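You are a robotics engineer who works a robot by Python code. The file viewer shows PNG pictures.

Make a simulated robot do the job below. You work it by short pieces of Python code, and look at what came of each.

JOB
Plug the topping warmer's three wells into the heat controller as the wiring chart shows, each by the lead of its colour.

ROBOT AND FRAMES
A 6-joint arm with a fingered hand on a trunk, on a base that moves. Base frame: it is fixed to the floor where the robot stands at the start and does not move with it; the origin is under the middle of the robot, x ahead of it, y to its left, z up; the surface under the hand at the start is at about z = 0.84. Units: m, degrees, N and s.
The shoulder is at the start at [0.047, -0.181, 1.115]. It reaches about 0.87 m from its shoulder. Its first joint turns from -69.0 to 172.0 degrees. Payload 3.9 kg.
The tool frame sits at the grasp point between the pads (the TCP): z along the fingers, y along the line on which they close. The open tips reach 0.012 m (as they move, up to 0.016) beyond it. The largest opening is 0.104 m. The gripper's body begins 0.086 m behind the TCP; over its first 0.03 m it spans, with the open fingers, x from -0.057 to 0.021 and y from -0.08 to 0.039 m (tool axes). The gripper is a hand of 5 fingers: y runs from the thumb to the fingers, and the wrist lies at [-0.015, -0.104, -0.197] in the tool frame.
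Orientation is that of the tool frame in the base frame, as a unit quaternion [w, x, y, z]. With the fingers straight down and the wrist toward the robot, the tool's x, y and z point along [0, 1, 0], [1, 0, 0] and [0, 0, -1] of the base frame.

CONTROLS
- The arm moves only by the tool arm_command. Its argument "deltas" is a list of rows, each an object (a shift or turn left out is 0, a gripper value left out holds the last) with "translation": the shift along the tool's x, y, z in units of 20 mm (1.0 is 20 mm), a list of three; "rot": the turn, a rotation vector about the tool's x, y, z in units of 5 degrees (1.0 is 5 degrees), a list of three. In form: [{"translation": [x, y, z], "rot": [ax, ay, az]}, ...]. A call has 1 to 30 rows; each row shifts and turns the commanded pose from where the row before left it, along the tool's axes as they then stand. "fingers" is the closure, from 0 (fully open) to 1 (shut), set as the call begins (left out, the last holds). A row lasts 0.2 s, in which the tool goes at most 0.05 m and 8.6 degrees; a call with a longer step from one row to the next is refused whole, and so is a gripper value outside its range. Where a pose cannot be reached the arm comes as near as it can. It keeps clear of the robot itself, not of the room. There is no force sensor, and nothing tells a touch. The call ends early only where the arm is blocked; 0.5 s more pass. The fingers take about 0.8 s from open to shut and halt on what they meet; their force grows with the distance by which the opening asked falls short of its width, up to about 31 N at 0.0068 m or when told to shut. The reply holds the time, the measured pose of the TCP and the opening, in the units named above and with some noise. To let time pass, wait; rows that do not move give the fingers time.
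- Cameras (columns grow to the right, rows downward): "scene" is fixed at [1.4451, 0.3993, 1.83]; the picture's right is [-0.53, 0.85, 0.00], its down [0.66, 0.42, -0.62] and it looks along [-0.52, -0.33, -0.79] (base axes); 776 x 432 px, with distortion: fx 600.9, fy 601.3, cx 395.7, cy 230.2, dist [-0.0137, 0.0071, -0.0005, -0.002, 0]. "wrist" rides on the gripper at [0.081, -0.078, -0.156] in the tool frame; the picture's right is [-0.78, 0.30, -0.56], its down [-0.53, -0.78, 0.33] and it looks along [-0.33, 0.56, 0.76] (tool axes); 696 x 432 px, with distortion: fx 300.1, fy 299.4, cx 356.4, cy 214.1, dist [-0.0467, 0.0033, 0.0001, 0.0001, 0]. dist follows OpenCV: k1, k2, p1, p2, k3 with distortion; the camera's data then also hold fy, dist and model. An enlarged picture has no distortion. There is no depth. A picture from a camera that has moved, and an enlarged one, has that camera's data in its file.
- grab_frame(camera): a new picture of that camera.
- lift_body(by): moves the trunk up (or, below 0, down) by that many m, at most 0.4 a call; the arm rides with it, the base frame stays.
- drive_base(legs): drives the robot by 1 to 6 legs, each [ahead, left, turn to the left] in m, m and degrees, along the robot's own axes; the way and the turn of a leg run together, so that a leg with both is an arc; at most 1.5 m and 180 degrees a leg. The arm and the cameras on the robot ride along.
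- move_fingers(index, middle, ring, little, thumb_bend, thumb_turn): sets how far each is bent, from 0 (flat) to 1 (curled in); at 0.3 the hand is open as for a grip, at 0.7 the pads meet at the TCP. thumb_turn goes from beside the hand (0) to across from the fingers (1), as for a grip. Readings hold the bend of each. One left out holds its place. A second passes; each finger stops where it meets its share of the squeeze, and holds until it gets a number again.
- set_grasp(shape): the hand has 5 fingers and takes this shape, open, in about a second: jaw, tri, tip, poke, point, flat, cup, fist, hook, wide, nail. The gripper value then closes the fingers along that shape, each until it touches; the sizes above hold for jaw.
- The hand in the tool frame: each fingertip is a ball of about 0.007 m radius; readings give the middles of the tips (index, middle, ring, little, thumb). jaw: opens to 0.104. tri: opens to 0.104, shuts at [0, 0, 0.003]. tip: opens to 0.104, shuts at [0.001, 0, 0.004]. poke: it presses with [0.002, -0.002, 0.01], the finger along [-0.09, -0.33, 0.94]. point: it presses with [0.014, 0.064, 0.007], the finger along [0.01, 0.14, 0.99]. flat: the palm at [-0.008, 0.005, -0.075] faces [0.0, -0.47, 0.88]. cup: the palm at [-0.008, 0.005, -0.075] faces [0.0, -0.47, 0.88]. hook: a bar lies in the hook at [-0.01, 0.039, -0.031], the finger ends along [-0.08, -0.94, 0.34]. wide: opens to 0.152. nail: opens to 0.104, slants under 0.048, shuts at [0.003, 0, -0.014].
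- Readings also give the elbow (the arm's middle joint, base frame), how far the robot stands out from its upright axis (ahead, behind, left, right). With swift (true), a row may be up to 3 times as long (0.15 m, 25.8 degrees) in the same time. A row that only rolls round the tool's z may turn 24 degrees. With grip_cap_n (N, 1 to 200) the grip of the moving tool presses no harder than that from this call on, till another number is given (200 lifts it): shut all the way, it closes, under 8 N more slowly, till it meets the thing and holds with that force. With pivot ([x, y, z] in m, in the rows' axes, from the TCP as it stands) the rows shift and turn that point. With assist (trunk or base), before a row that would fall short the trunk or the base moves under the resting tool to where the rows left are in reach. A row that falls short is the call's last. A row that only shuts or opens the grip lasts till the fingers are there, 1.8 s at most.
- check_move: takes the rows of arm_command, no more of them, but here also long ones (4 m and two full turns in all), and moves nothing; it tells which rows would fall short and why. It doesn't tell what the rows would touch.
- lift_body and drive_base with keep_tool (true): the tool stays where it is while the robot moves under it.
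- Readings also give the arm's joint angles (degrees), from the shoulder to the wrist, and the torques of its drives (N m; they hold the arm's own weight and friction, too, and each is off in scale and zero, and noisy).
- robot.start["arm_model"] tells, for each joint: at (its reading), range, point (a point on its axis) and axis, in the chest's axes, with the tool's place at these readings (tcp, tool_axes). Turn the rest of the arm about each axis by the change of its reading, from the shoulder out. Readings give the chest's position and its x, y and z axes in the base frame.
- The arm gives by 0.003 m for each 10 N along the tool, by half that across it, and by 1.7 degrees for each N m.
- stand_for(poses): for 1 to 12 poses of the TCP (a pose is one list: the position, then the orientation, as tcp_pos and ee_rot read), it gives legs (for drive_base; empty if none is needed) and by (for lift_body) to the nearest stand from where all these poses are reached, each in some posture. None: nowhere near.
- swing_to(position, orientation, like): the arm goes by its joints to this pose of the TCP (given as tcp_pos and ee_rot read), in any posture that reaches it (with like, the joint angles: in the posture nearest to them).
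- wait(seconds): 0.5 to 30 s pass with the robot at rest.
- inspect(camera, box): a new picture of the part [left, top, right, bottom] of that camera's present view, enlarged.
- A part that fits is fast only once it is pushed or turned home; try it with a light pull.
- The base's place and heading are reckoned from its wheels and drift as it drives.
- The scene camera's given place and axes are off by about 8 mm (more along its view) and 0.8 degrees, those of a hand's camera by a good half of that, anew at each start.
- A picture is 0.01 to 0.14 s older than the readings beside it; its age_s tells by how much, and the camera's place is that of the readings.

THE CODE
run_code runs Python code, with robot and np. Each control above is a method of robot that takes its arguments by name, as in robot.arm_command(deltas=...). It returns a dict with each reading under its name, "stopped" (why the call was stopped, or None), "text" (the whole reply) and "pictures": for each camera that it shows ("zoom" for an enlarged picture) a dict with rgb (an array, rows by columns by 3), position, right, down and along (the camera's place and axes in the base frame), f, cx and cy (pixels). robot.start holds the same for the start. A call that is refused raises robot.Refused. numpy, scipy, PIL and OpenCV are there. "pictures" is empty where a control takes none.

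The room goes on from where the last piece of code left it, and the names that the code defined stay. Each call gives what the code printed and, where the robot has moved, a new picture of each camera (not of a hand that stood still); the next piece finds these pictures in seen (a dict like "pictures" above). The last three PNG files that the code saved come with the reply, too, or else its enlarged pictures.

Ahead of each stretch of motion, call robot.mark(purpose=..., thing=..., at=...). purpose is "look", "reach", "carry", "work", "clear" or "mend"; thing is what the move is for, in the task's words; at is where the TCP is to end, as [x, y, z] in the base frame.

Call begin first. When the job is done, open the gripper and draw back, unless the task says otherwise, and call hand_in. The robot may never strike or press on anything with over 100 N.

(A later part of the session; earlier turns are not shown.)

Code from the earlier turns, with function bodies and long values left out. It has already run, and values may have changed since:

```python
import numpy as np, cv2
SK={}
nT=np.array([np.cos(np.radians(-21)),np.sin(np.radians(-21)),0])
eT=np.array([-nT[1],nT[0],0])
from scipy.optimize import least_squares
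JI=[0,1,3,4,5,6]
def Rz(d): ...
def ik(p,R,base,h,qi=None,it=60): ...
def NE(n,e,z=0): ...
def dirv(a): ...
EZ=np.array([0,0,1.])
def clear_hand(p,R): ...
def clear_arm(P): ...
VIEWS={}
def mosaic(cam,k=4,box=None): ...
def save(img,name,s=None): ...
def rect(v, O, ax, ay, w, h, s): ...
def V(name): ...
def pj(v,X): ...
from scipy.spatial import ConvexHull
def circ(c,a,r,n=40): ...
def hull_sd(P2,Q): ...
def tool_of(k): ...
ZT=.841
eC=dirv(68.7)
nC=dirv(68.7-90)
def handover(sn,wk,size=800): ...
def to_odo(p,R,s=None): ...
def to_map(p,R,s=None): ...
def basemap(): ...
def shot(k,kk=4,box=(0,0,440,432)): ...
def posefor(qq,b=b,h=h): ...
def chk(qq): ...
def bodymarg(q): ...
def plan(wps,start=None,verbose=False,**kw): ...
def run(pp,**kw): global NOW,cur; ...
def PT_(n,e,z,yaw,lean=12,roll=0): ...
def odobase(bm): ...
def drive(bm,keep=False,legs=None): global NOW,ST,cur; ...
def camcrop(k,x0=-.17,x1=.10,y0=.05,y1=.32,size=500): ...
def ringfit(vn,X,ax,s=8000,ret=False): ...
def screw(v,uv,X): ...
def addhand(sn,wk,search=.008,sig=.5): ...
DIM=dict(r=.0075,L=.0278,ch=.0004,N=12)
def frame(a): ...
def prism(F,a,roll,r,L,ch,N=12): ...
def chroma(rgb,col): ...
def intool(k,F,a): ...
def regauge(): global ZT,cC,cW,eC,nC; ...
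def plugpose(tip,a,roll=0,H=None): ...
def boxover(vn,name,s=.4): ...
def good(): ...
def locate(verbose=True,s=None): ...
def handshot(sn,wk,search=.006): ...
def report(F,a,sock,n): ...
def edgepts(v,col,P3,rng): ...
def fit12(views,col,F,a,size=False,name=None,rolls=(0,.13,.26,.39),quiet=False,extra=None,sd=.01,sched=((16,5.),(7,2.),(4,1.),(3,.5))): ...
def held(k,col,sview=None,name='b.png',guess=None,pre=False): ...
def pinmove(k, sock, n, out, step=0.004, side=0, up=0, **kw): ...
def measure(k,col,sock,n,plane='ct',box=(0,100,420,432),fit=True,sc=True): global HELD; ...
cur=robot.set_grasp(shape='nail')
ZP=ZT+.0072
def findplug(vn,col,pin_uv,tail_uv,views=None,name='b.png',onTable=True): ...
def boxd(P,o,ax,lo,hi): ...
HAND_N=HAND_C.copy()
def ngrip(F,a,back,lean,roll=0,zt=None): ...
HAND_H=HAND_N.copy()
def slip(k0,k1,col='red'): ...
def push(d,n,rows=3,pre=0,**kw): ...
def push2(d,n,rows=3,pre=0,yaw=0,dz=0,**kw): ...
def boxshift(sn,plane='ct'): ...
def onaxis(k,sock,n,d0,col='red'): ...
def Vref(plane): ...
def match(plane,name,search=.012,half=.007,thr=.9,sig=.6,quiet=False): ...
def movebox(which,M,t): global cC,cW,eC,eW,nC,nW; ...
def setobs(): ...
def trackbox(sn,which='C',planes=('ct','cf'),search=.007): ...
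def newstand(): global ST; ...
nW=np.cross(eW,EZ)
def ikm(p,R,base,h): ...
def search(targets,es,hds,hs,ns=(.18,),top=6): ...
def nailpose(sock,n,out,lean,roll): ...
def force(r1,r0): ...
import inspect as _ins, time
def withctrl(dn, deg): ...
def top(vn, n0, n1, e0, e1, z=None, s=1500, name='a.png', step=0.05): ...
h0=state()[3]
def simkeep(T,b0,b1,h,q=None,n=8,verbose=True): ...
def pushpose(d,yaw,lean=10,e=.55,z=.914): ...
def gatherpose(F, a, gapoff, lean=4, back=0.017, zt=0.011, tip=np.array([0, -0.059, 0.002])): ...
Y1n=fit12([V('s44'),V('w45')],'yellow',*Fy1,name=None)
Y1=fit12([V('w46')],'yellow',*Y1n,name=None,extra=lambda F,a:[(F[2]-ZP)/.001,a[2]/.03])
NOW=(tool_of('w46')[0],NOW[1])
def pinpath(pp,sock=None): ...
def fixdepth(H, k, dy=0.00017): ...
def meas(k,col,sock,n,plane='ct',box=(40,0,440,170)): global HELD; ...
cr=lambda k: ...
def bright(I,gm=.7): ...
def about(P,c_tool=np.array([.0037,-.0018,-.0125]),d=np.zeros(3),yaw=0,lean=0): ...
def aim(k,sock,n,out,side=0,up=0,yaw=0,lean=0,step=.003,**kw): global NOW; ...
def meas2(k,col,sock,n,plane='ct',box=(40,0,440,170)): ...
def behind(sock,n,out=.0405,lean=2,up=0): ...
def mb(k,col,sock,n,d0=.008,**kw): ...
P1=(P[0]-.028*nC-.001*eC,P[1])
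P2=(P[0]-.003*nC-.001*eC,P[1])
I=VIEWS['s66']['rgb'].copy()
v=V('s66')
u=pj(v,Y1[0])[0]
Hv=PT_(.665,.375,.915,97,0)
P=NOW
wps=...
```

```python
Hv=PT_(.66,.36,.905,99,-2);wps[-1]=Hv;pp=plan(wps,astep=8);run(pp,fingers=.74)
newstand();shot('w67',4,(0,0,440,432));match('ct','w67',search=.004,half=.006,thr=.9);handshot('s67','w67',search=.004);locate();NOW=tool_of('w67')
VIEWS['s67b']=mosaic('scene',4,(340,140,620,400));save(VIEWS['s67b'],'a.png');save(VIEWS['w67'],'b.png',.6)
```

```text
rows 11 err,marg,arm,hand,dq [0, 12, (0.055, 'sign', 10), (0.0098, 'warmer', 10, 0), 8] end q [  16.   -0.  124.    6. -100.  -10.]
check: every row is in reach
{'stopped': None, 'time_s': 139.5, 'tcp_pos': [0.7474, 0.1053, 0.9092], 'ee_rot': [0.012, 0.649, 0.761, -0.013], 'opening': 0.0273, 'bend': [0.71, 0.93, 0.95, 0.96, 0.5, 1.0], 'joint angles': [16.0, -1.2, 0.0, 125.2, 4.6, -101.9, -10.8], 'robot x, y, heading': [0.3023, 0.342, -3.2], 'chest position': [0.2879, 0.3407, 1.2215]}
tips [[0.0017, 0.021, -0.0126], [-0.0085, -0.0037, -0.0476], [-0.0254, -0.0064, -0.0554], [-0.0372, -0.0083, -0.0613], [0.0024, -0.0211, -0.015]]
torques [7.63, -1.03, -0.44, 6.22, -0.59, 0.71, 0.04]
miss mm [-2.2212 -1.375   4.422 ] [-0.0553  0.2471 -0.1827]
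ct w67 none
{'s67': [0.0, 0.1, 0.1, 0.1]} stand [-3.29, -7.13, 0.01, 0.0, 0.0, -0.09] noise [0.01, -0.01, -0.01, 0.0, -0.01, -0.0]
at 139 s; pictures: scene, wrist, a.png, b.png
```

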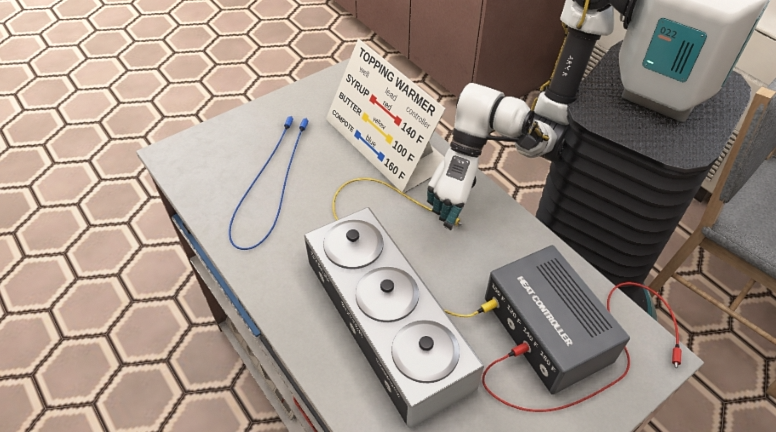

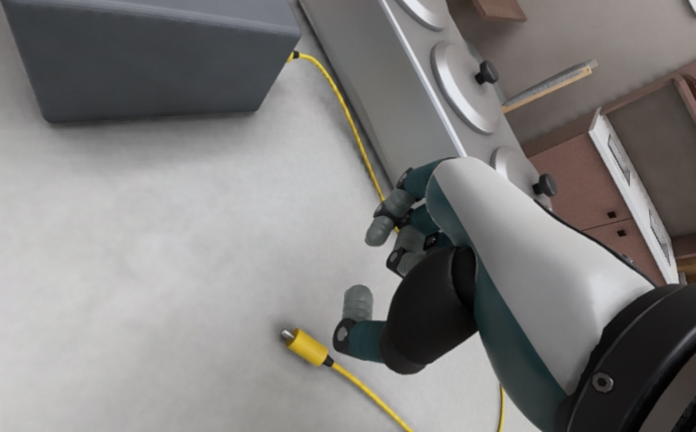

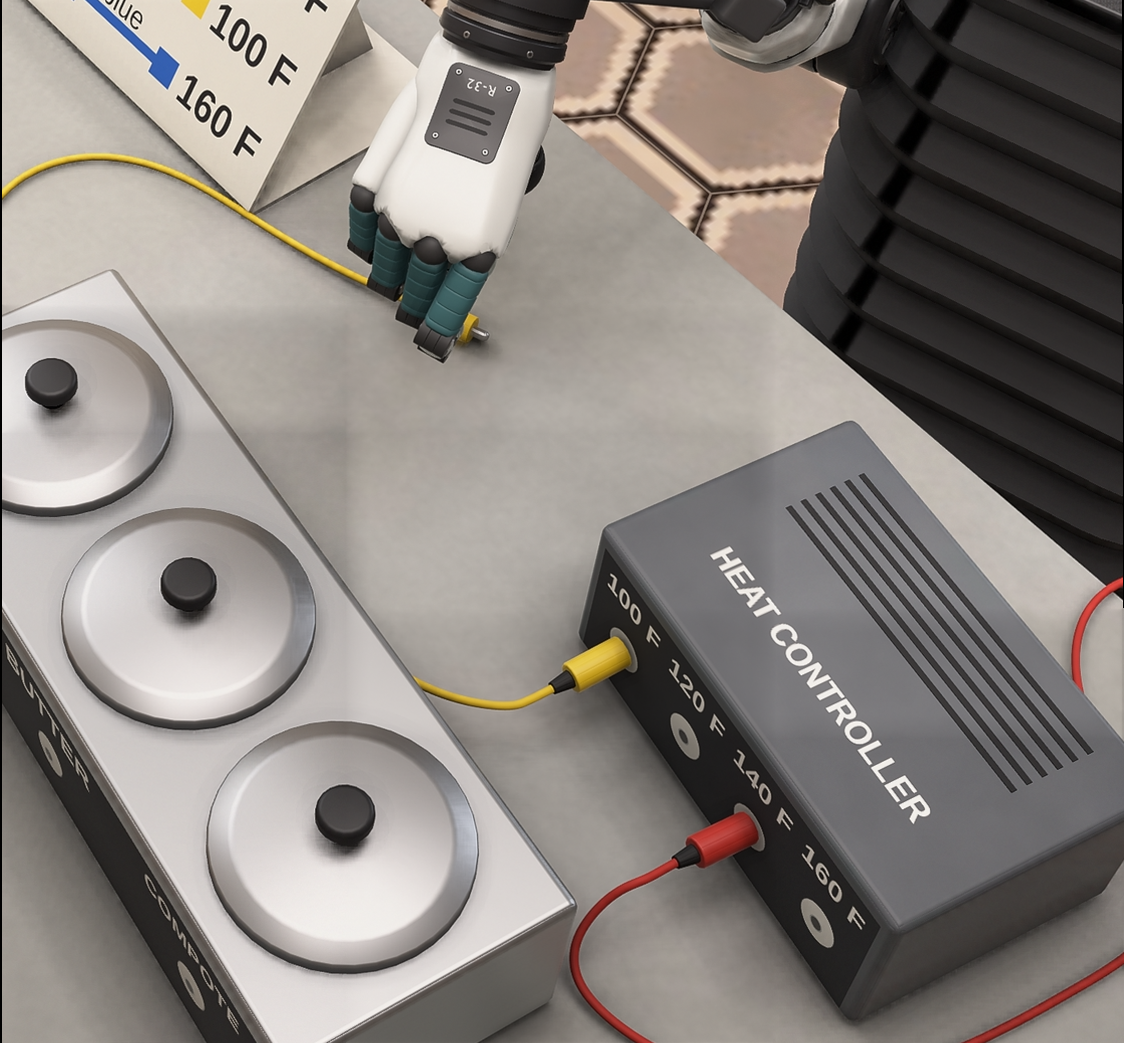

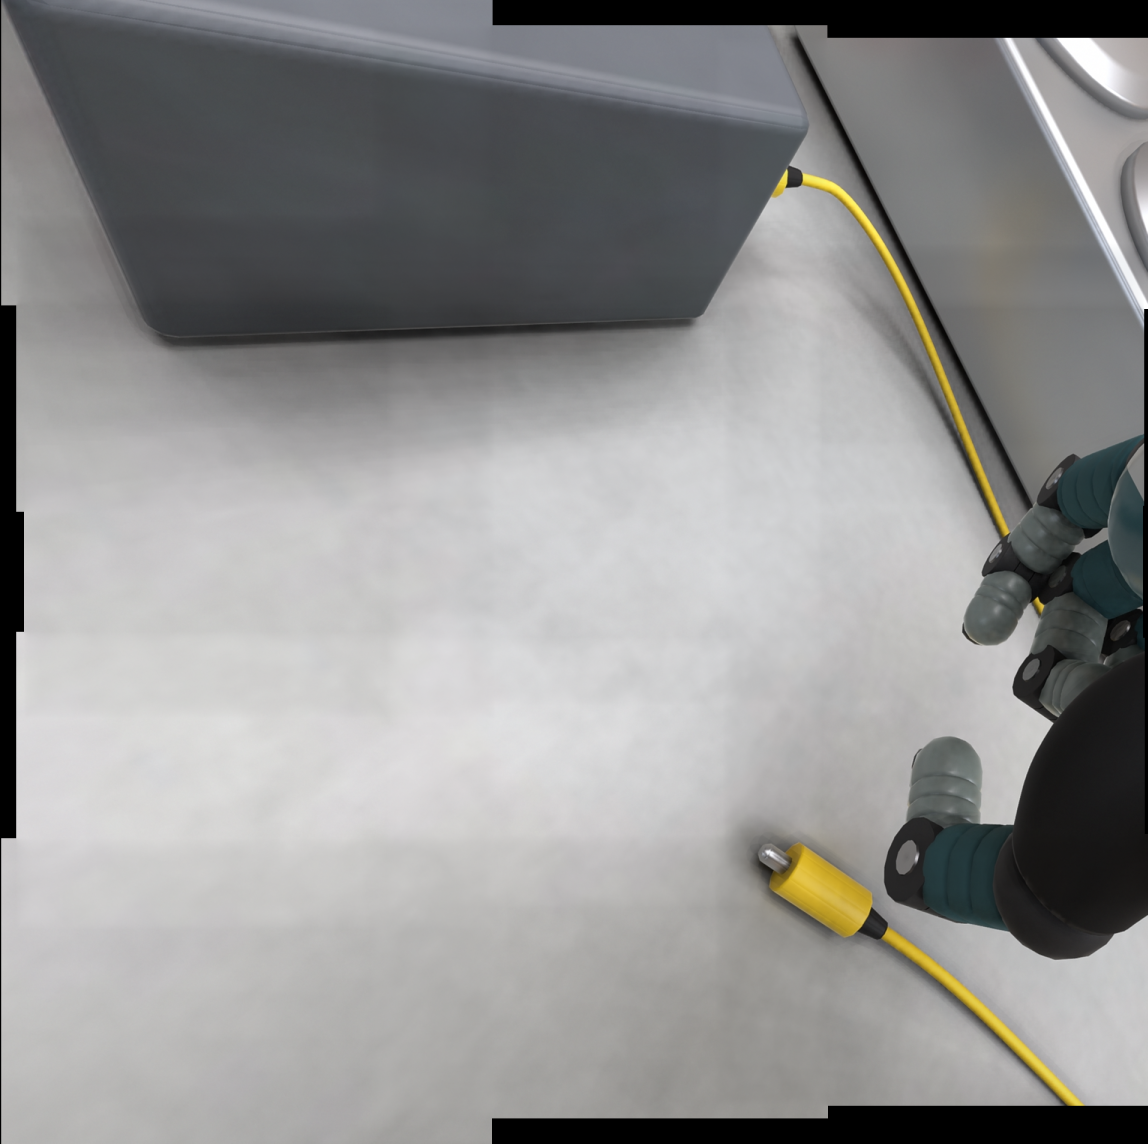

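```python
VIEWS['s67c']=mosaic('scene',6,(440,285,569,375))
A=onaxis('s67c',SK['100'],nC,.009,'yellow');Bm=onaxis('s67c',SK['140'],nC,.009,'red');save(np.hstack([A,Bm]),'c.png')
Y1=findplug('w67','yellow',(763/.6,850/.6),(862/.6,915/.6),name='a.png')
shot('w67b',6,(250,300,366,390));Y1=fit12([V('w67b')],'yellow',*Y1,name='a.png',extra=lambda F,a:[(F[2]-ZP+.0004)/.0005,a[2]/.02])
for lean in(8,6,4,0):
    T=ngrip(*Y1,back=.018,lean=lean,zt=ZT+.0078);r_=ik(*T,basemap(),h0,np.array([15,5,0,111,10,-86,0.]));print(lean,clear_hand(*T),clear_arm(r_[3]),np.round(r_[0][JI]),bodymarg(r_[0]))
```

```text
s67c depth mm 8.05 side 1.08 89
s67c depth mm 9.25 side -0.16 128
yellow front [0.7041 0.0908 0.8453] ne [0.6247 0.3371 0.8453] yaw 91.0 pitch -0.8 r 0.0073 L 0.0278
yellow front ne [0.6244 0.3375 0.8464] yaw 91.5 pitch 1.3 roll 29 r 0.00740 L 0.02790 cost 0.138 [227] [ 0. -0.]
yellow front ne [0.6245 0.3374 0.846 ] yaw 91.2 pitch 0.3 roll 27 r 0.00740 L 0.02790 cost 0.155 [338] [ 0.1 -0. ]
8 [(-0.008, 'sign', 18), (0.0063, 'table', 11)] (-0.006, 'sign') [ -1.  15. 125.  21. -82.   9.] 29.63690329629867
6 [(-0.0021, 'sign', 18), (0.0063, 'table', 11)] (-0.0, 'sign') [ -0.  13. 125.  18. -84.   7.] 28.102162365208855
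4 [(0.004, 'sign', 18), (0.0063, 'table', 11)] (0.006, 'sign') [  0.  11. 125.  14. -84.   4.] 25.978096064670865
0 [(0.0063, 'table', 11), (0.0165, 'sign', 18)] (0.018, 'sign') [  1.   7. 124.   8. -85.  -0.] 21.77921177448033
at 139 s; pictures: c.png, a.png
```

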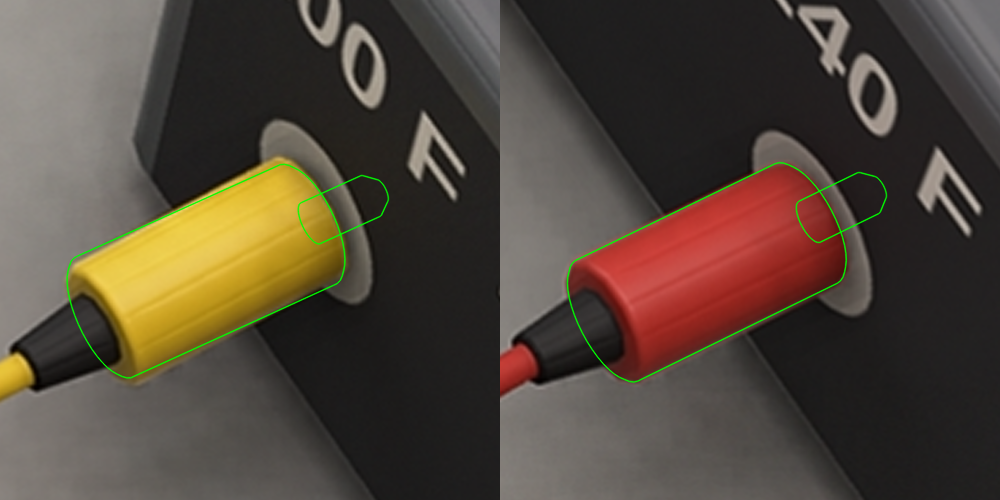

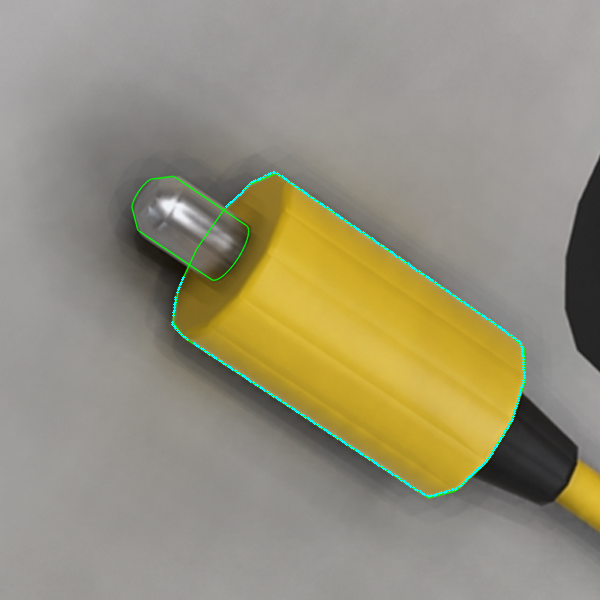

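```python
def seated(vns,sock,n,col,name=None):
    vs=[V(k) for k in vns];e_=np.cross(EZ,n)
    def ex(F,a):
        c=F+a*((sock-.003*n-F)@n)/(a@n)-sock;return [c@e_/.00015,c[2]/.00015]
    F,a=fit12(vs,col,sock+.0005*n,-n,name=name,extra=ex,quiet=True,sched=((10,3.),(6,2.),(4,1.),(3,.5)))
    print(col,'gap mm %.2f yaw %.1f pitch %.1f'%((F-sock)@n*1000,np.degrees(np.arctan2(np.cross(-n,a)[2],-n@a)),np.degrees(np.arcsin(a[2]))));return F,a
trackbox('s67b','C',search=.003)
shot('w67c',6,(250,20,366,92))
seated(['s67c'],SK['100'],nC,'yellow','a.png');seated(['s67c'],SK['140'],nC,'red','b.png')
v=V('s67c');ims=[]
for k in('100','140'):
    u=pj(v,SK[k]+.008*nC)[0];ims.append(cv2.resize(cv2.getRectSubPix(v['rgb'],(130,130),(float(u[0]),float(u[1]))),(780,780),interpolation=cv2.INTER_CUBIC))
save(bright(np.hstack(ims)),'c.png')
```

```text
C moved mm [-0.01 -0.  ] deg 0.00 50 res 0.07
C moved mm [-0. -0.] deg 0.00 50 res 0.07
yellow gap mm -1.60 yaw -6.0 pitch 20.9
red gap mm 0.32 yaw 0.2 pitch -1.0
at 139 s; pictures: a.png, b.png, c.png
```

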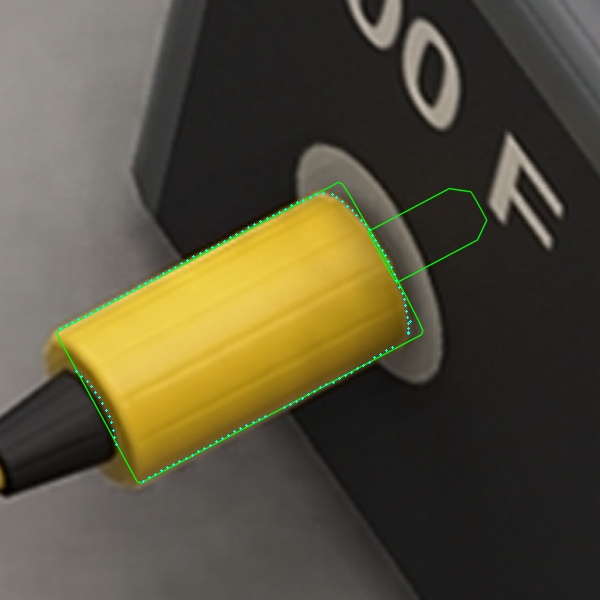

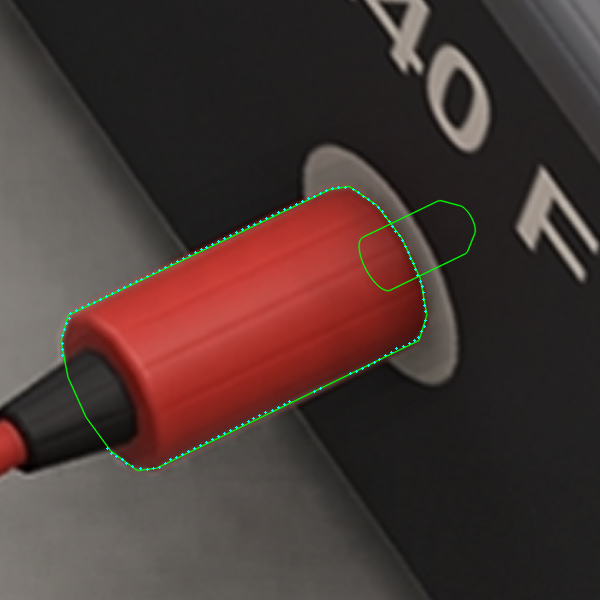

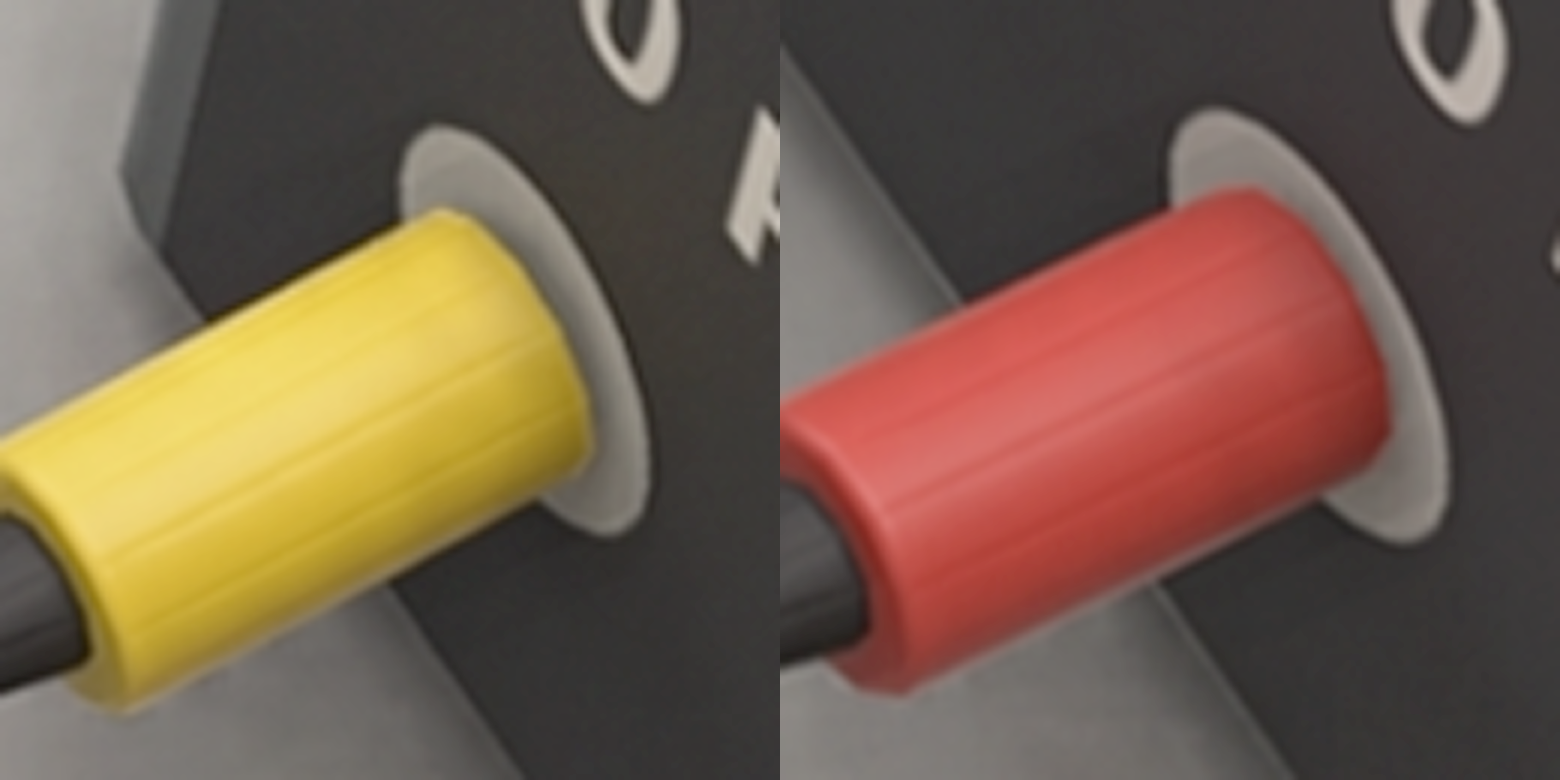

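```python
def seated(vns,sock,n,col,name=None,quiet=False):
    vs=[V(k) for k in vns];e_=np.cross(EZ,n);best=None
    def un(x):
        a=-n+x[1]*e_+x[2]*EZ;a/=np.linalg.norm(a);c=sock-.003*n+x[4]*e_+x[5]*EZ;return c-a*(.003+x[0]),a
    for ro in(0,.13,.26,.39):
      for g0 in(.0003,.002):
        x=np.array([g0,0,0,ro,0,0])
        for rng,c in((9,3.),(5,1.5),(3,.6)):
            F,a=un(x);E=[]
            for v in vs:
                e=edgepts(v,col,prism(F,a,x[3],DIM['r'],DIM['L'],DIM['ch']),rng);boot=pj(v,np.vstack([circ(F-a*.028,a,.0052),circ(F-a*.038,a,.004)]))
                E.append(e[hull_sd(boot,e)>1] if len(e) else e)
            def res(x):
                F,a=un(x);P3=prism(F,a,x[3],DIM['r'],DIM['L'],DIM['ch']);o=[x[4:]/.00012,x[1:3]/.1]
                for v,e in zip(vs,E):
                    if len(e):d=hull_sd(pj(v,P3),e);o.append(np.sign(d)*np.sqrt(c*c*np.log1p((d/c)**2))/.6)
                return np.concatenate(o)
            s=least_squares(res,x,x_scale=[.001,.03,.03,.1,.001,.001],max_nfev=20);x=s.x
        sc=(s.cost+20)/max(sum(map(len,E)),1)
        if best is None or sc<best[0]:best=(sc,x,E)
    sc,x,E=best;F,a=un(x);print(col,'gap mm %.2f yaw %.1f pitch %.1f off'%(x[0]*1000,np.degrees(x[1]),np.degrees(x[2])),np.round(x[4:]*1000,2),'cost %.2f'%sc,[len(e) for e in E])
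    if name:
        ims=[]
        for v,e in zip(vs,E):
            X=F-a*.012;c=pj(v,X)[0];s=300/(.028*v['f']/((X-v['position'])@v['along']));M=np.array([[s,0,300-s*c[0]],[0,s,300-s*c[1]]]);I=cv2.warpAffine(v['rgb'],M,(600,600),flags=cv2.INTER_CUBIC)
            P=pj(v,prism(F,a,x[3],DIM['r'],DIM['L'],DIM['ch']));cv2.polylines(I,[np.round((P[ConvexHull(P).vertices]@M[:,:2].T+M[:,2])*16).astype(np.int32)],True,(0,255,0),1,cv2.LINE_AA,4);ims.append(I)
        save(np.hstack(ims),name)
    return F,a
seated(['s67c'],SK['100'],nC,'yellow');seated(['s67c','w67c'],SK['100'],nC,'yellow','a.png');seated(['s67c'],SK['140'],nC,'red','b.png')
seated(['s67c','w65b'],SK['100'],nC,'yellow','c.png')
```

```text
yellow gap mm 0.77 yaw -1.7 pitch 4.3 off [-0.06  0.02] cost 0.21 [120]
yellow gap mm 0.86 yaw -2.2 pitch 3.3 off [-0.07  0.02] cost 0.29 [121, 20]
red gap mm 0.31 yaw -0.2 pitch -1.0 off [-0.08  0.02] cost 0.22 [124]
yellow gap mm 0.20 yaw -2.2 pitch 3.7 off [-0.21 -0.17] cost 0.31 [123, 173]
at 139 s; pictures: a.png, b.png, c.png
```

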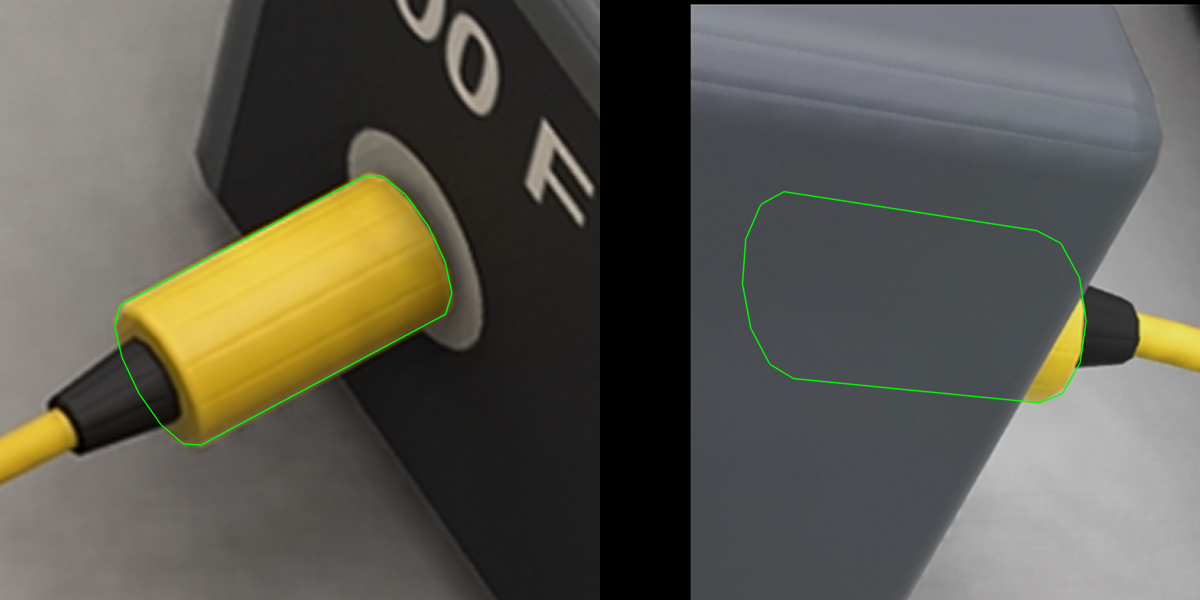

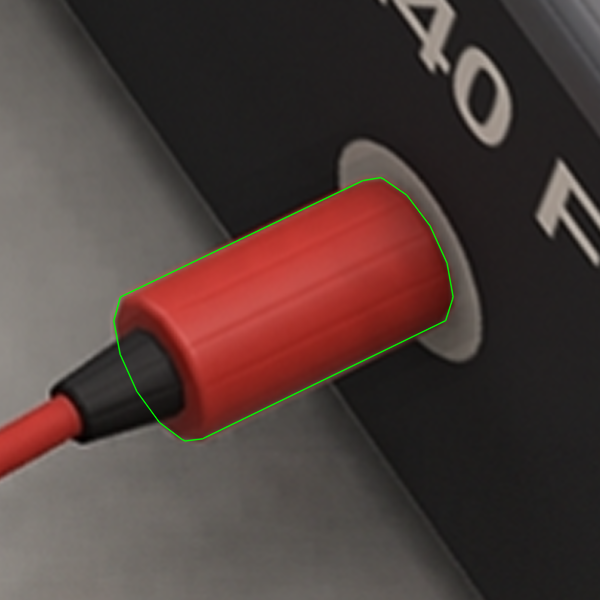

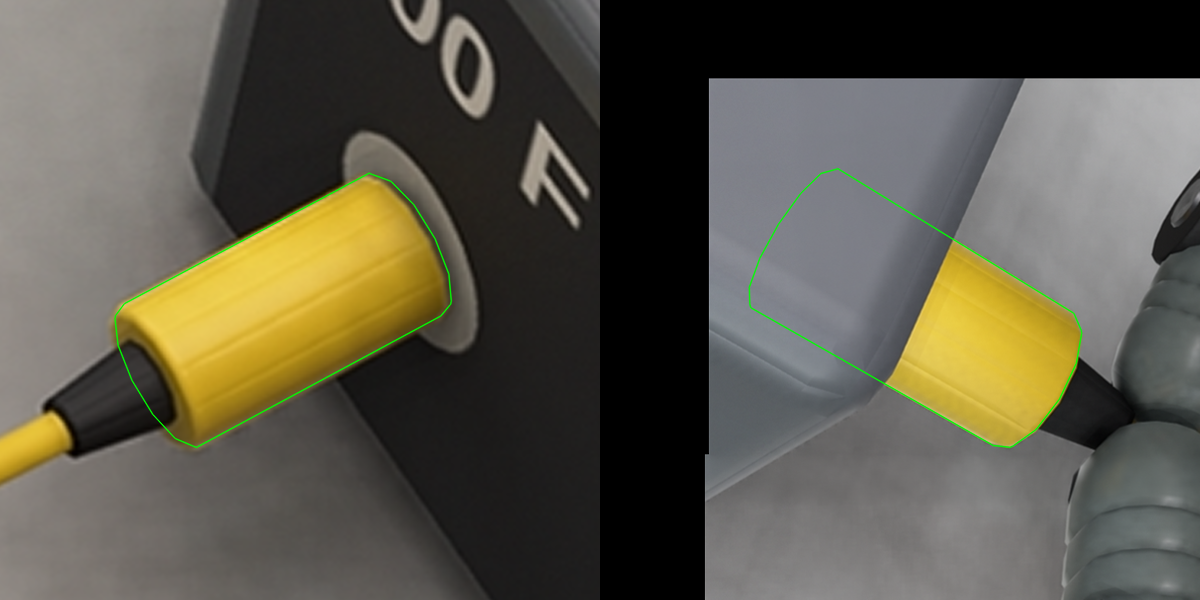

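```python
HAND=HAND_H
def ins(k,n,lean=4): 
    T=[nailpose(SK[k],n,.045,lean,0),nailpose(SK[k],n,.018,lean+3,0)];return T+[(T[0][0]+[0,0,.10],T[0][1])]
t0=time.time()
for k,n_ in(('100',nC),('160',nC)):
    print(k);search(ins(k,n_),(.1,.2,.3,.4,.5,.6),(130,145,160,175),(.04,.1,.16),ns=(1.39,),top=4)
print(time.time()-t0)
```

```text
100
(np.float64(11.7), 1.39, 0.1, 160, 0.04, [([64, 11, 39, -32, -94, 89], (0.035, 'knobs')), ([71, 10, 25, -33, -86, 95], (0.047, 'knobs')), ([72, 11, 43, -33, -103, 82], (0.085, 'warmer'))])
(np.float64(9.2), 1.39, 0.2, 175, 0.16, [([44, 16, 41, -25, -92, 105], (0.052, 'knobs')), ([51, 16, 27, -28, -83, 109], (0.064, 'knobs')), ([46, 18, 55, -26, -106, 97], (0.11, 'knobs'))])
(np.float64(8.0), 1.39, 0.1, 175, 0.1, [([45, 28, 49, -17, -95, 95], (0.036, 'knobs')), ([51, 27, 39, -20, -88, 98], (0.045, 'knobs')), ([51, 31, 58, -18, -107, 88], (0.089, 'warmer'))])
(np.float64(5.3), 1.39, 0.3, 175, 0.16, [([46, 6, 40, -32, -96, 111], (0.051, 'knobs')), ([52, 7, 28, -33, -88, 116], (0.062, 'knobs')), ([48, 7, 54, -33, -110, 102], (0.109, 'knobs'))])
160
(np.float64(15.6), 1.39, 0.2, 175, 0.16, [([41, 30, 37, -15, -82, 98], (0.054, 'knobs')), ([52, 29, 18, -21, -70, 101], (0.069, 'knobs')), ([42, 34, 54, -12, -98, 91], (0.12, 'knobs'))])
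(np.float64(15.6), 1.39, 0.1, 175, 0.04, [([49, 45, 45, -5, -90, 84], (0.032, 'knobs')), ([59, 43, 32, -12, -81, 85], (0.043, 'knobs')), ([59, 47, 49, -9, -99, 76], (0.079, 'warmer'))])
(np.float64(11.4), 1.39, 0.2, 160, 0.04, [([60, 16, 45, -27, -95, 85], (0.023, 'knobs')), ([66, 16, 34, -29, -87, 89], (0.032, 'knobs')), ([68, 17, 49, -30, -104, 78], (0.074, 'warmer'))])
(np.float64(10.4), 1.39, 0.3, 160, 0.1, [([53, 6, 43, -34, -93, 95], (0.036, 'knobs')), ([59, 6, 31, -34, -86, 100], (0.045, 'knobs')), ([59, 6, 52, -35, -105, 87], (0.097, 'knobs'))])
11.859037160873413
at 139 s; pictures: none, as the robot has not moved
```

```python
for k in('syrup','butter','compote'):
    print(k);search(ins(k,nW),(0,.1,.2,.3,.4),(110,125,140,155),(.1,),ns=(1.39,1.46),top=5)
```

```text
syrup
(np.float64(-1.3), 1.46, 0, 155, 0.1, [([29, -10, 85, -48, -106, 81], (0.102, 'warmer')), ([32, -9, 81, -47, -102, 85], (0.093, 'warmer')), ([38, -10, 91, -53, -116, 70], (0.132, 'table'))])
(np.float64(-6.6), 1.39, 0, 155, 0.1, [([18, -11, 102, -51, -108, 76], (0.102, 'warmer')), ([21, -11, 98, -50, -105, 79], (0.093, 'warmer')), ([29, -12, 107, -58, -119, 62], (0.091, 'table'))])
(np.float64(-21.8), 1.46, 0.1, 155, 0.1, [([28, -24, 82, -61, -104, 86], (0.102, 'warmer')), ([31, -23, 77, -59, -102, 90], (0.093, 'warmer')), ([37, -26, 88, -66, -114, 75], (0.156, 'table'))])
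(np.float64(-24.3), 1.46, 0, 140, 0.1, [([34, -25, 71, -59, -95, 80], (0.102, 'warmer')), ([37, -24, 66, -57, -92, 85], (0.093, 'warmer')), ([42, -27, 77, -61, -105, 71], (0.171, 'table'))])
(np.float64(-31.4), 1.39, 0, 140, 0.1, [([22, -28, 89, -63, -95, 71], (0.102, 'warmer')), ([25, -27, 85, -61, -93, 75], (0.093, 'warmer')), ([32, -31, 95, -68, -105, 60], (0.13, 'table'))])
butter
(np.float64(9.9), 1.46, 0, 140, 0.1, [([38, -9, 71, -44, -94, 75], (0.098, 'warmer')), ([41, -9, 65, -43, -90, 79], (0.088, 'warmer')), ([46, -10, 77, -45, -105, 66], (0.163, 'table'))])
(np.float64(4.8), 1.39, 0, 140, 0.1, [([27, -8, 89, -43, -98, 68], (0.098, 'warmer')), ([30, -8, 85, -42, -95, 72], (0.088, 'warmer')), ([37, -8, 95, -46, -110, 58], (0.114, 'table'))])
(np.float64(-2.1), 1.46, 0, 155, 0.1, [([28, 9, 87, -30, -105, 80], (0.098, 'warmer')), ([31, 9, 82, -30, -101, 83], (0.088, 'warmer')), ([37, 10, 92, -32, -117, 71], (0.14, 'table'))])
(np.float64(-2.6), 1.46, 0.1, 155, 0.1, [([27, -6, 89, -45, -107, 80], (0.098, 'warmer')), ([30, -6, 85, -44, -103, 83], (0.088, 'warmer')), ([37, -6, 95, -49, -118, 69], (0.132, 'table'))])
(np.float64(-6.4), 1.39, 0.1, 155, 0.1, [([17, -7, 105, -47, -109, 75], (0.098, 'warmer')), ([19, -6, 101, -46, -106, 78], (0.088, 'warmer')), ([28, -6, 110, -53, -121, 61], (0.091, 'table'))])
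compote
(np.float64(15.8), 1.46, 0, 140, 0.1, [([44, 6, 61, -30, -88, 73], (0.098, 'warmer')), ([47, 5, 54, -30, -83, 76], (0.088, 'warmer')), ([51, 6, 68, -30, -99, 65], (0.185, 'table'))])
(np.float64(13.1), 1.39, 0, 125, 0.1, [([42, -8, 64, -38, -84, 65], (0.098, 'warmer')), ([45, -8, 59, -38, -80, 69], (0.088, 'warmer')), ([49, -8, 71, -38, -96, 57], (0.162, 'table'))])
(np.float64(9.5), 1.46, 0.1, 140, 0.1, [([37, -6, 73, -41, -94, 73], (0.098, 'warmer')), ([40, -6, 68, -40, -90, 77], (0.088, 'warmer')), ([45, -6, 79, -42, -105, 65], (0.165, 'table'))])
(np.float64(8.1), 1.46, 0, 125, 0.1, [([56, -10, 38, -40, -76, 75], (0.098, 'warmer')), ([62, -10, 26, -40, -70, 82], (0.088, 'warmer')), ([61, -11, 48, -39, -88, 67], (0.186, 'knobs'))])
(np.float64(7.8), 1.39, 0, 140, 0.1, [([32, 10, 81, -25, -95, 69], (0.098, 'warmer')), ([35, 9, 76, -26, -91, 71], (0.088, 'warmer')), ([40, 11, 87, -26, -107, 61], (0.142, 'table'))])
at 139 s; pictures: none, as the robot has not moved
```

```python
from scipy import ndimage as ndi
def leadline(vn,col,n0,n1,e0,e1,s=2000,thr=35):
    v=V(vn);I=rect(v,NE((n0+n1)/2,(e0+e1)/2,ZT+.002),eT,nT,e1-e0,n1-n0,s);return chroma(I,col)>thr,I
M_,I=leadline('s40','blue',.68,1.06,-.2,.2)
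lab,nl=ndi.label(M_);sz=ndi.sum(M_,lab,range(1,nl+1));k=1+int(np.argmax(sz));C=(lab==k).astype(np.uint8)
cs=max(cv2.findContours(C,cv2.RETR_EXTERNAL,cv2.CHAIN_APPROX_NONE)[0],key=len);ap=cv2.approxPolyDP(cs,1.5,True);print('blue cable length',cv2.arcLength(ap,True)/2/2000-.003,sorted(sz)[-4:])
save(np.dstack([C*255]*3),'a.png')
```

```text
blue cable length 0.7690719283819198 [np.float64(2067.0), np.float64(2070.0), np.float64(13207.0)]
at 139 s; pictures: a.png
```

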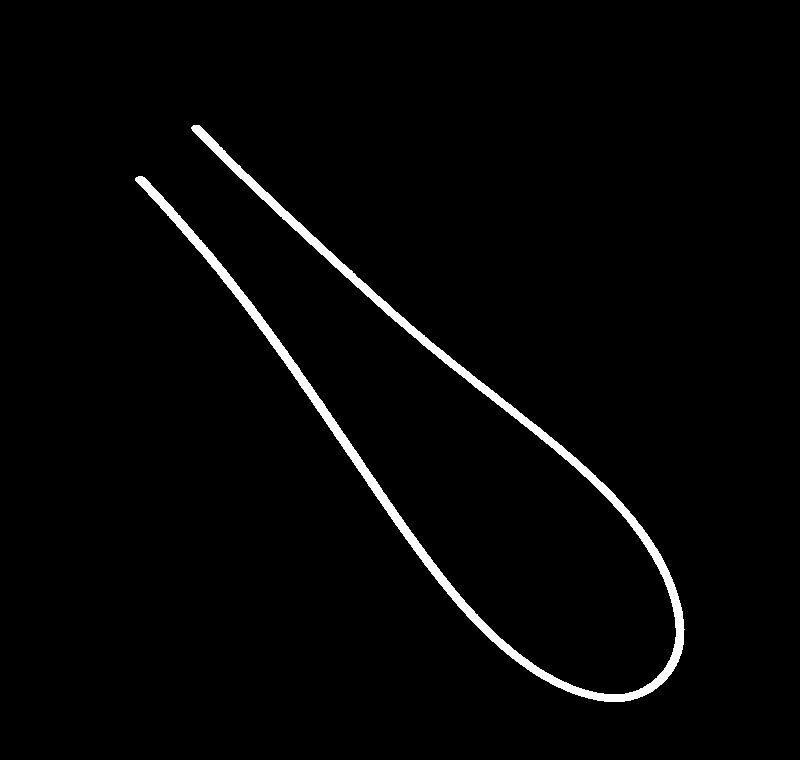

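```python
HAND=HAND_N
Y1=(np.r_[Y1[0][:2],Y1[0][2]],Y1[1]);dzfit=Y1[0][2]-(ZT+.0072);print('plug z vs table model',dzfit)
Gp=ngrip(*Y1,back=.018,lean=1,zt=ZT+.0078+.5*dzfit)
robot.mark(purpose='reach',thing='yellow lead, second plug',at=to_odo(*Gp)[0].tolist())
pp=plan([(Gp[0]+[0,0,.03]+.004*eT,Gp[1],.02),(Gp[0]+[0,0,.008],Gp[1],.012),(Gp[0],Gp[1],.005)],astep=5,verbose=True)
```

```text
plug z vs table model 0.0013253173394580653
0 [0.66  0.359 0.908] [  16.   -0.  124.    5. -101.  -10.] 0.0001 (0.062, 'sign') (0.0728, 'sign', 18)
1 [0.648 0.345 0.893] [ 12.   3. 127.   7. -99.  -6.] 0.0 (0.047, 'sign') (0.0524, 'sign', 18)
2 [0.638 0.333 0.879] [  7.   5. 128.   9. -96.  -3.] 0.0 (0.037, 'sign') (0.0369, 'sign', 18)
3 [0.633 0.326 0.866] [  4.   7. 128.   9. -93.   0.] 0.0 (0.028, 'sign') (0.0263, 'sign', 18)
4 [0.633 0.322 0.853] [  3.   8. 127.  10. -90.   2.] 0.0 (0.021, 'sign') (0.0189, 'sign', 18)
5 [0.633 0.32  0.842] [  2.   8. 126.  10. -87.   2.] 0.0 (0.016, 'sign') (0.0143, 'sign', 18)
6 [0.633 0.32  0.835] [  1.   8. 125.  10. -86.   1.] 0.0001 (0.015, 'sign') (0.0108, 'table', 11)
7 [0.633 0.32  0.831] [  1.   8. 125.  10. -85.   1.] 0.0 (0.015, 'sign') (0.007, 'table', 11)
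rows 7 err,marg,arm,hand,dq [np.float64(0.0001), 14, (0.015, 'sign', 6), (0.007, 'table', 11, 7), 5] end q [  1.   8. 125.  10. -85.   1.]
check: every row is in reach
at 139 s; pictures: scene, wrist
```

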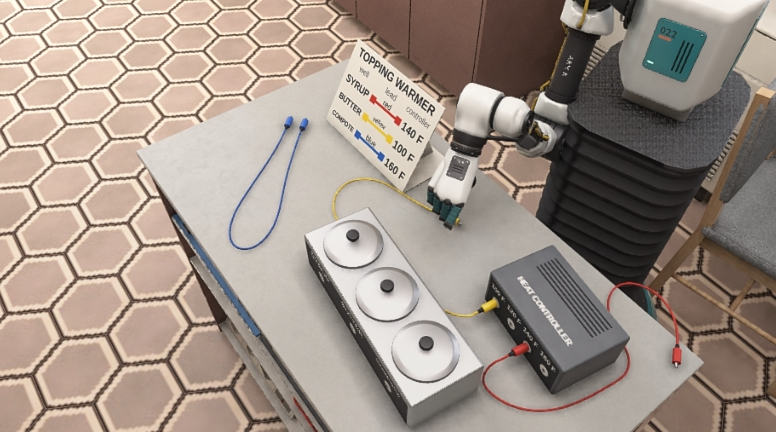

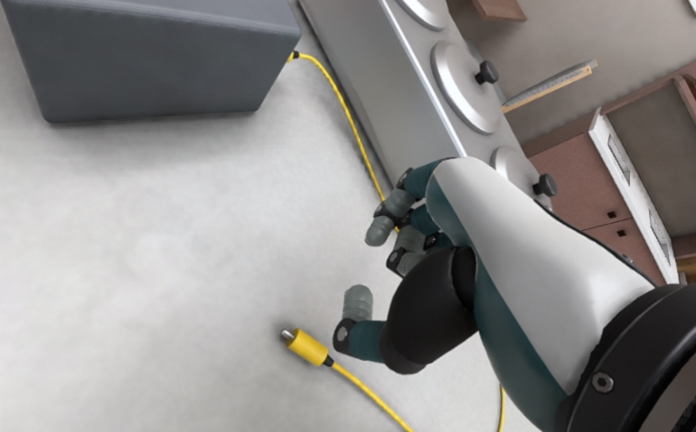

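```python
run(pp)
shot('w68',6,(290,205,420,340));p,R=tool_of('w68');F,a=fit12([V('w68')],'yellow',*Y1,name='a.png');intool('w68',F,a);print((p-Gp[0])*1000)
VIEWS['s68']=mosaic('scene',4,(340,60,560,260));save(VIEWS['s68'],'b.png')
```

```text
{'stopped': None, 'time_s': 141.2, 'tcp_pos': [0.7074, 0.0789, 0.8329], 'ee_rot': [-0.004, 0.699, 0.715, 0.008], 'opening': 0.0276, 'bend': [0.71, 0.93, 0.95, 0.96, 0.5, 1.0], 'joint angles': [0.4, 6.9, 0.0, 125.6, 8.7, -85.7, 0.8], 'robot x, y, heading': [0.3023, 0.342, -3.2], 'chest position': [0.2855, 0.3401, 1.2212]}
tips [[0.0026, 0.0207, -0.0139], [-0.0085, -0.0037, -0.0476], [-0.0254, -0.0064, -0.0554], [-0.0372, -0.0083, -0.0613], [0.0024, -0.0211, -0.015]]
torques [4.91, -0.45, -0.28, 5.96, -0.42, 0.26, -0.04]
miss mm [-1.5739  0.0526  1.4655] [-0.0233 -0.3351 -0.0386]
yellow front ne [0.6227 0.3378 0.8477] yaw 92.5 pitch 2.4 roll 1 r 0.00740 L 0.02790 cost 0.277 [360] [ 0. -0.]
   w68 in tool: pin tip [ 29.68    -2.0251 -14.8047] centre [  6.2933  -1.4825 -14.2302] lean -1.4 yaw -1.3 tips mid [  2.5   -0.2  -14.45]
[-0.6878  0.2028  1.3111]
at 141 s; pictures: scene, wrist, a.png, b.png
```

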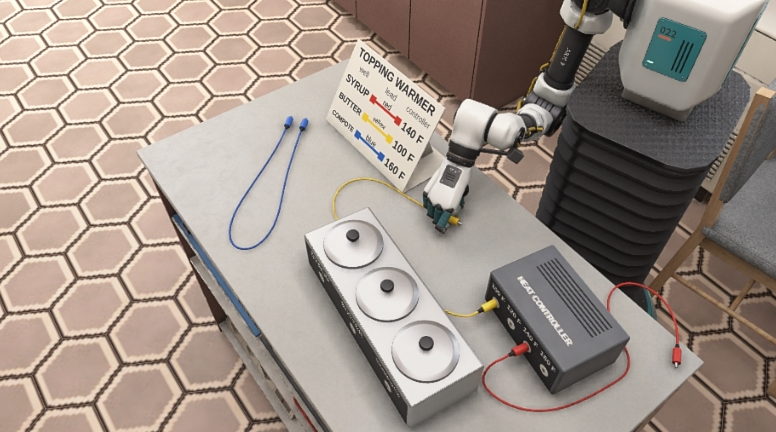

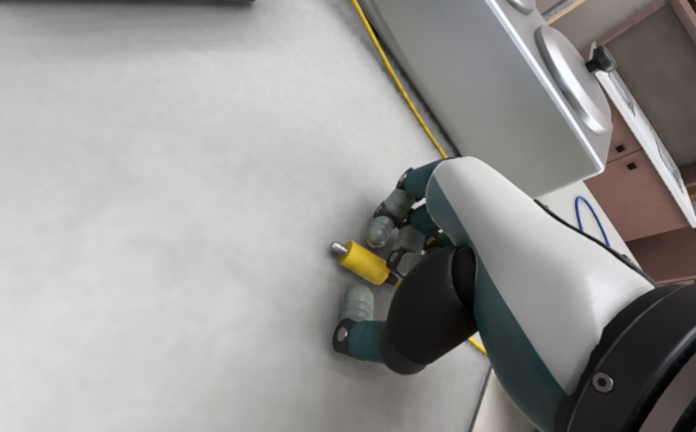

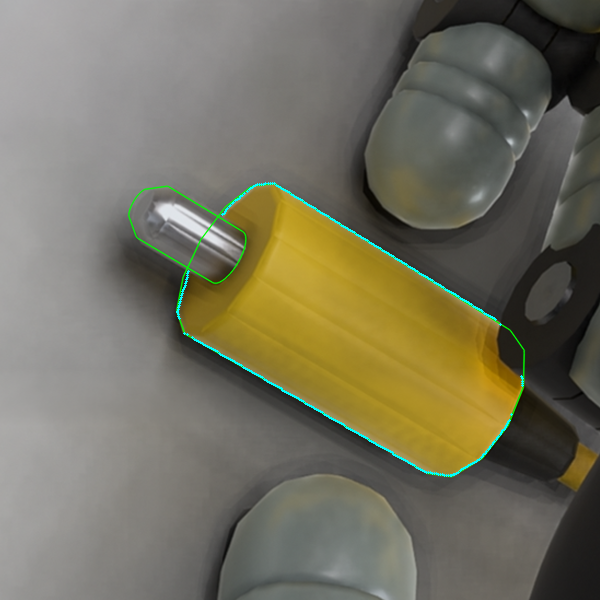

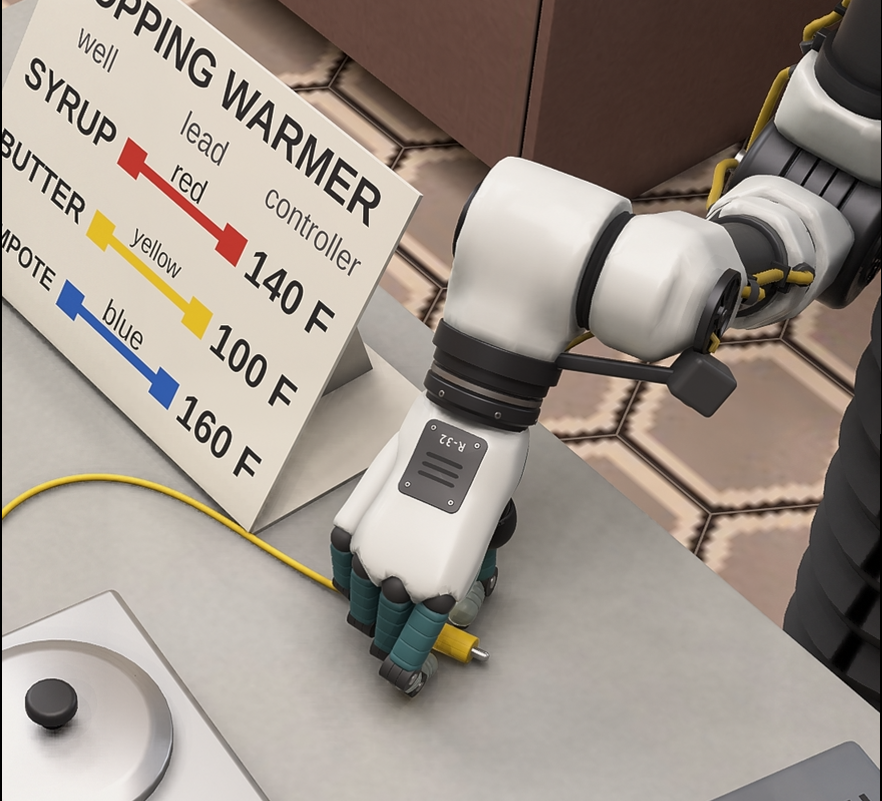

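```python
P=(NOW[0]+[0,0,-.0012],NOW[1]);run([NOW,P,P],fingers=1.0,grip_cap_n=5)
print('opening',cur['opening'])
if .009<cur['opening']<.015:
    robot.mark(purpose='carry',thing='yellow lead plug to BUTTER',at=to_odo(*nailpose(SK['butter'],nW,.035,4,0))[0].tolist())
    pp=[(NOW[0]+[0,0,z]+x*dirv(20),NOW[1]) for z,x in((0,0),(.004,0),(.012,0),(.02,.002),(.028,.008))];run(pp)
shot('w69',6,(290,205,420,340));HELD=(np.array([.02,-.0012,-.012]),np.array([1,0,0.]));HELD=held('w69','yellow',name='a.png')
```

```text
{'stopped': None, 'time_s': 142.0, 'tcp_pos': [0.7077, 0.0794, 0.8328], 'ee_rot': [-0.004, 0.7, 0.714, 0.009], 'opening': 0.0158, 'bend': [0.73, 0.93, 0.95, 0.96, 0.5, 1.0], 'joint angles': [0.2, 6.9, 0.0, 125.6, 8.7, -85.4, 0.8], 'robot x, y, heading': [0.3023, 0.342, -3.2], 'chest position': [0.2858, 0.3404, 1.2212]}
tips [[0.0039, 0.0131, -0.0139], [-0.0085, -0.0037, -0.0476], [-0.0254, -0.0064, -0.0554], [-0.0372, -0.0083, -0.0613], [0.0018, -0.0159, -0.0148]]
torques [3.31, 1.23, -0.31, 4.78, -0.33, -0.12, -0.07]
miss mm [-1.2732  0.5521  2.5655] [ 0.0586 -0.4139 -0.2014]
opening 0.0158
yellow front ne [0.6223 0.3376 0.8472] yaw 92.2 pitch 1.7 roll 1 r 0.00740 L 0.02790 cost 0.310 [250] [ 0. -0.]
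   w69 in tool: pin tip [ 29.1808  -2.0328 -14.5312] centre [  5.7877  -1.5666 -14.2101] lean -0.8 yaw -1.1 tips mid [  2.85  -1.4  -14.35]
at 142 s; pictures: scene, wrist, a.png
```

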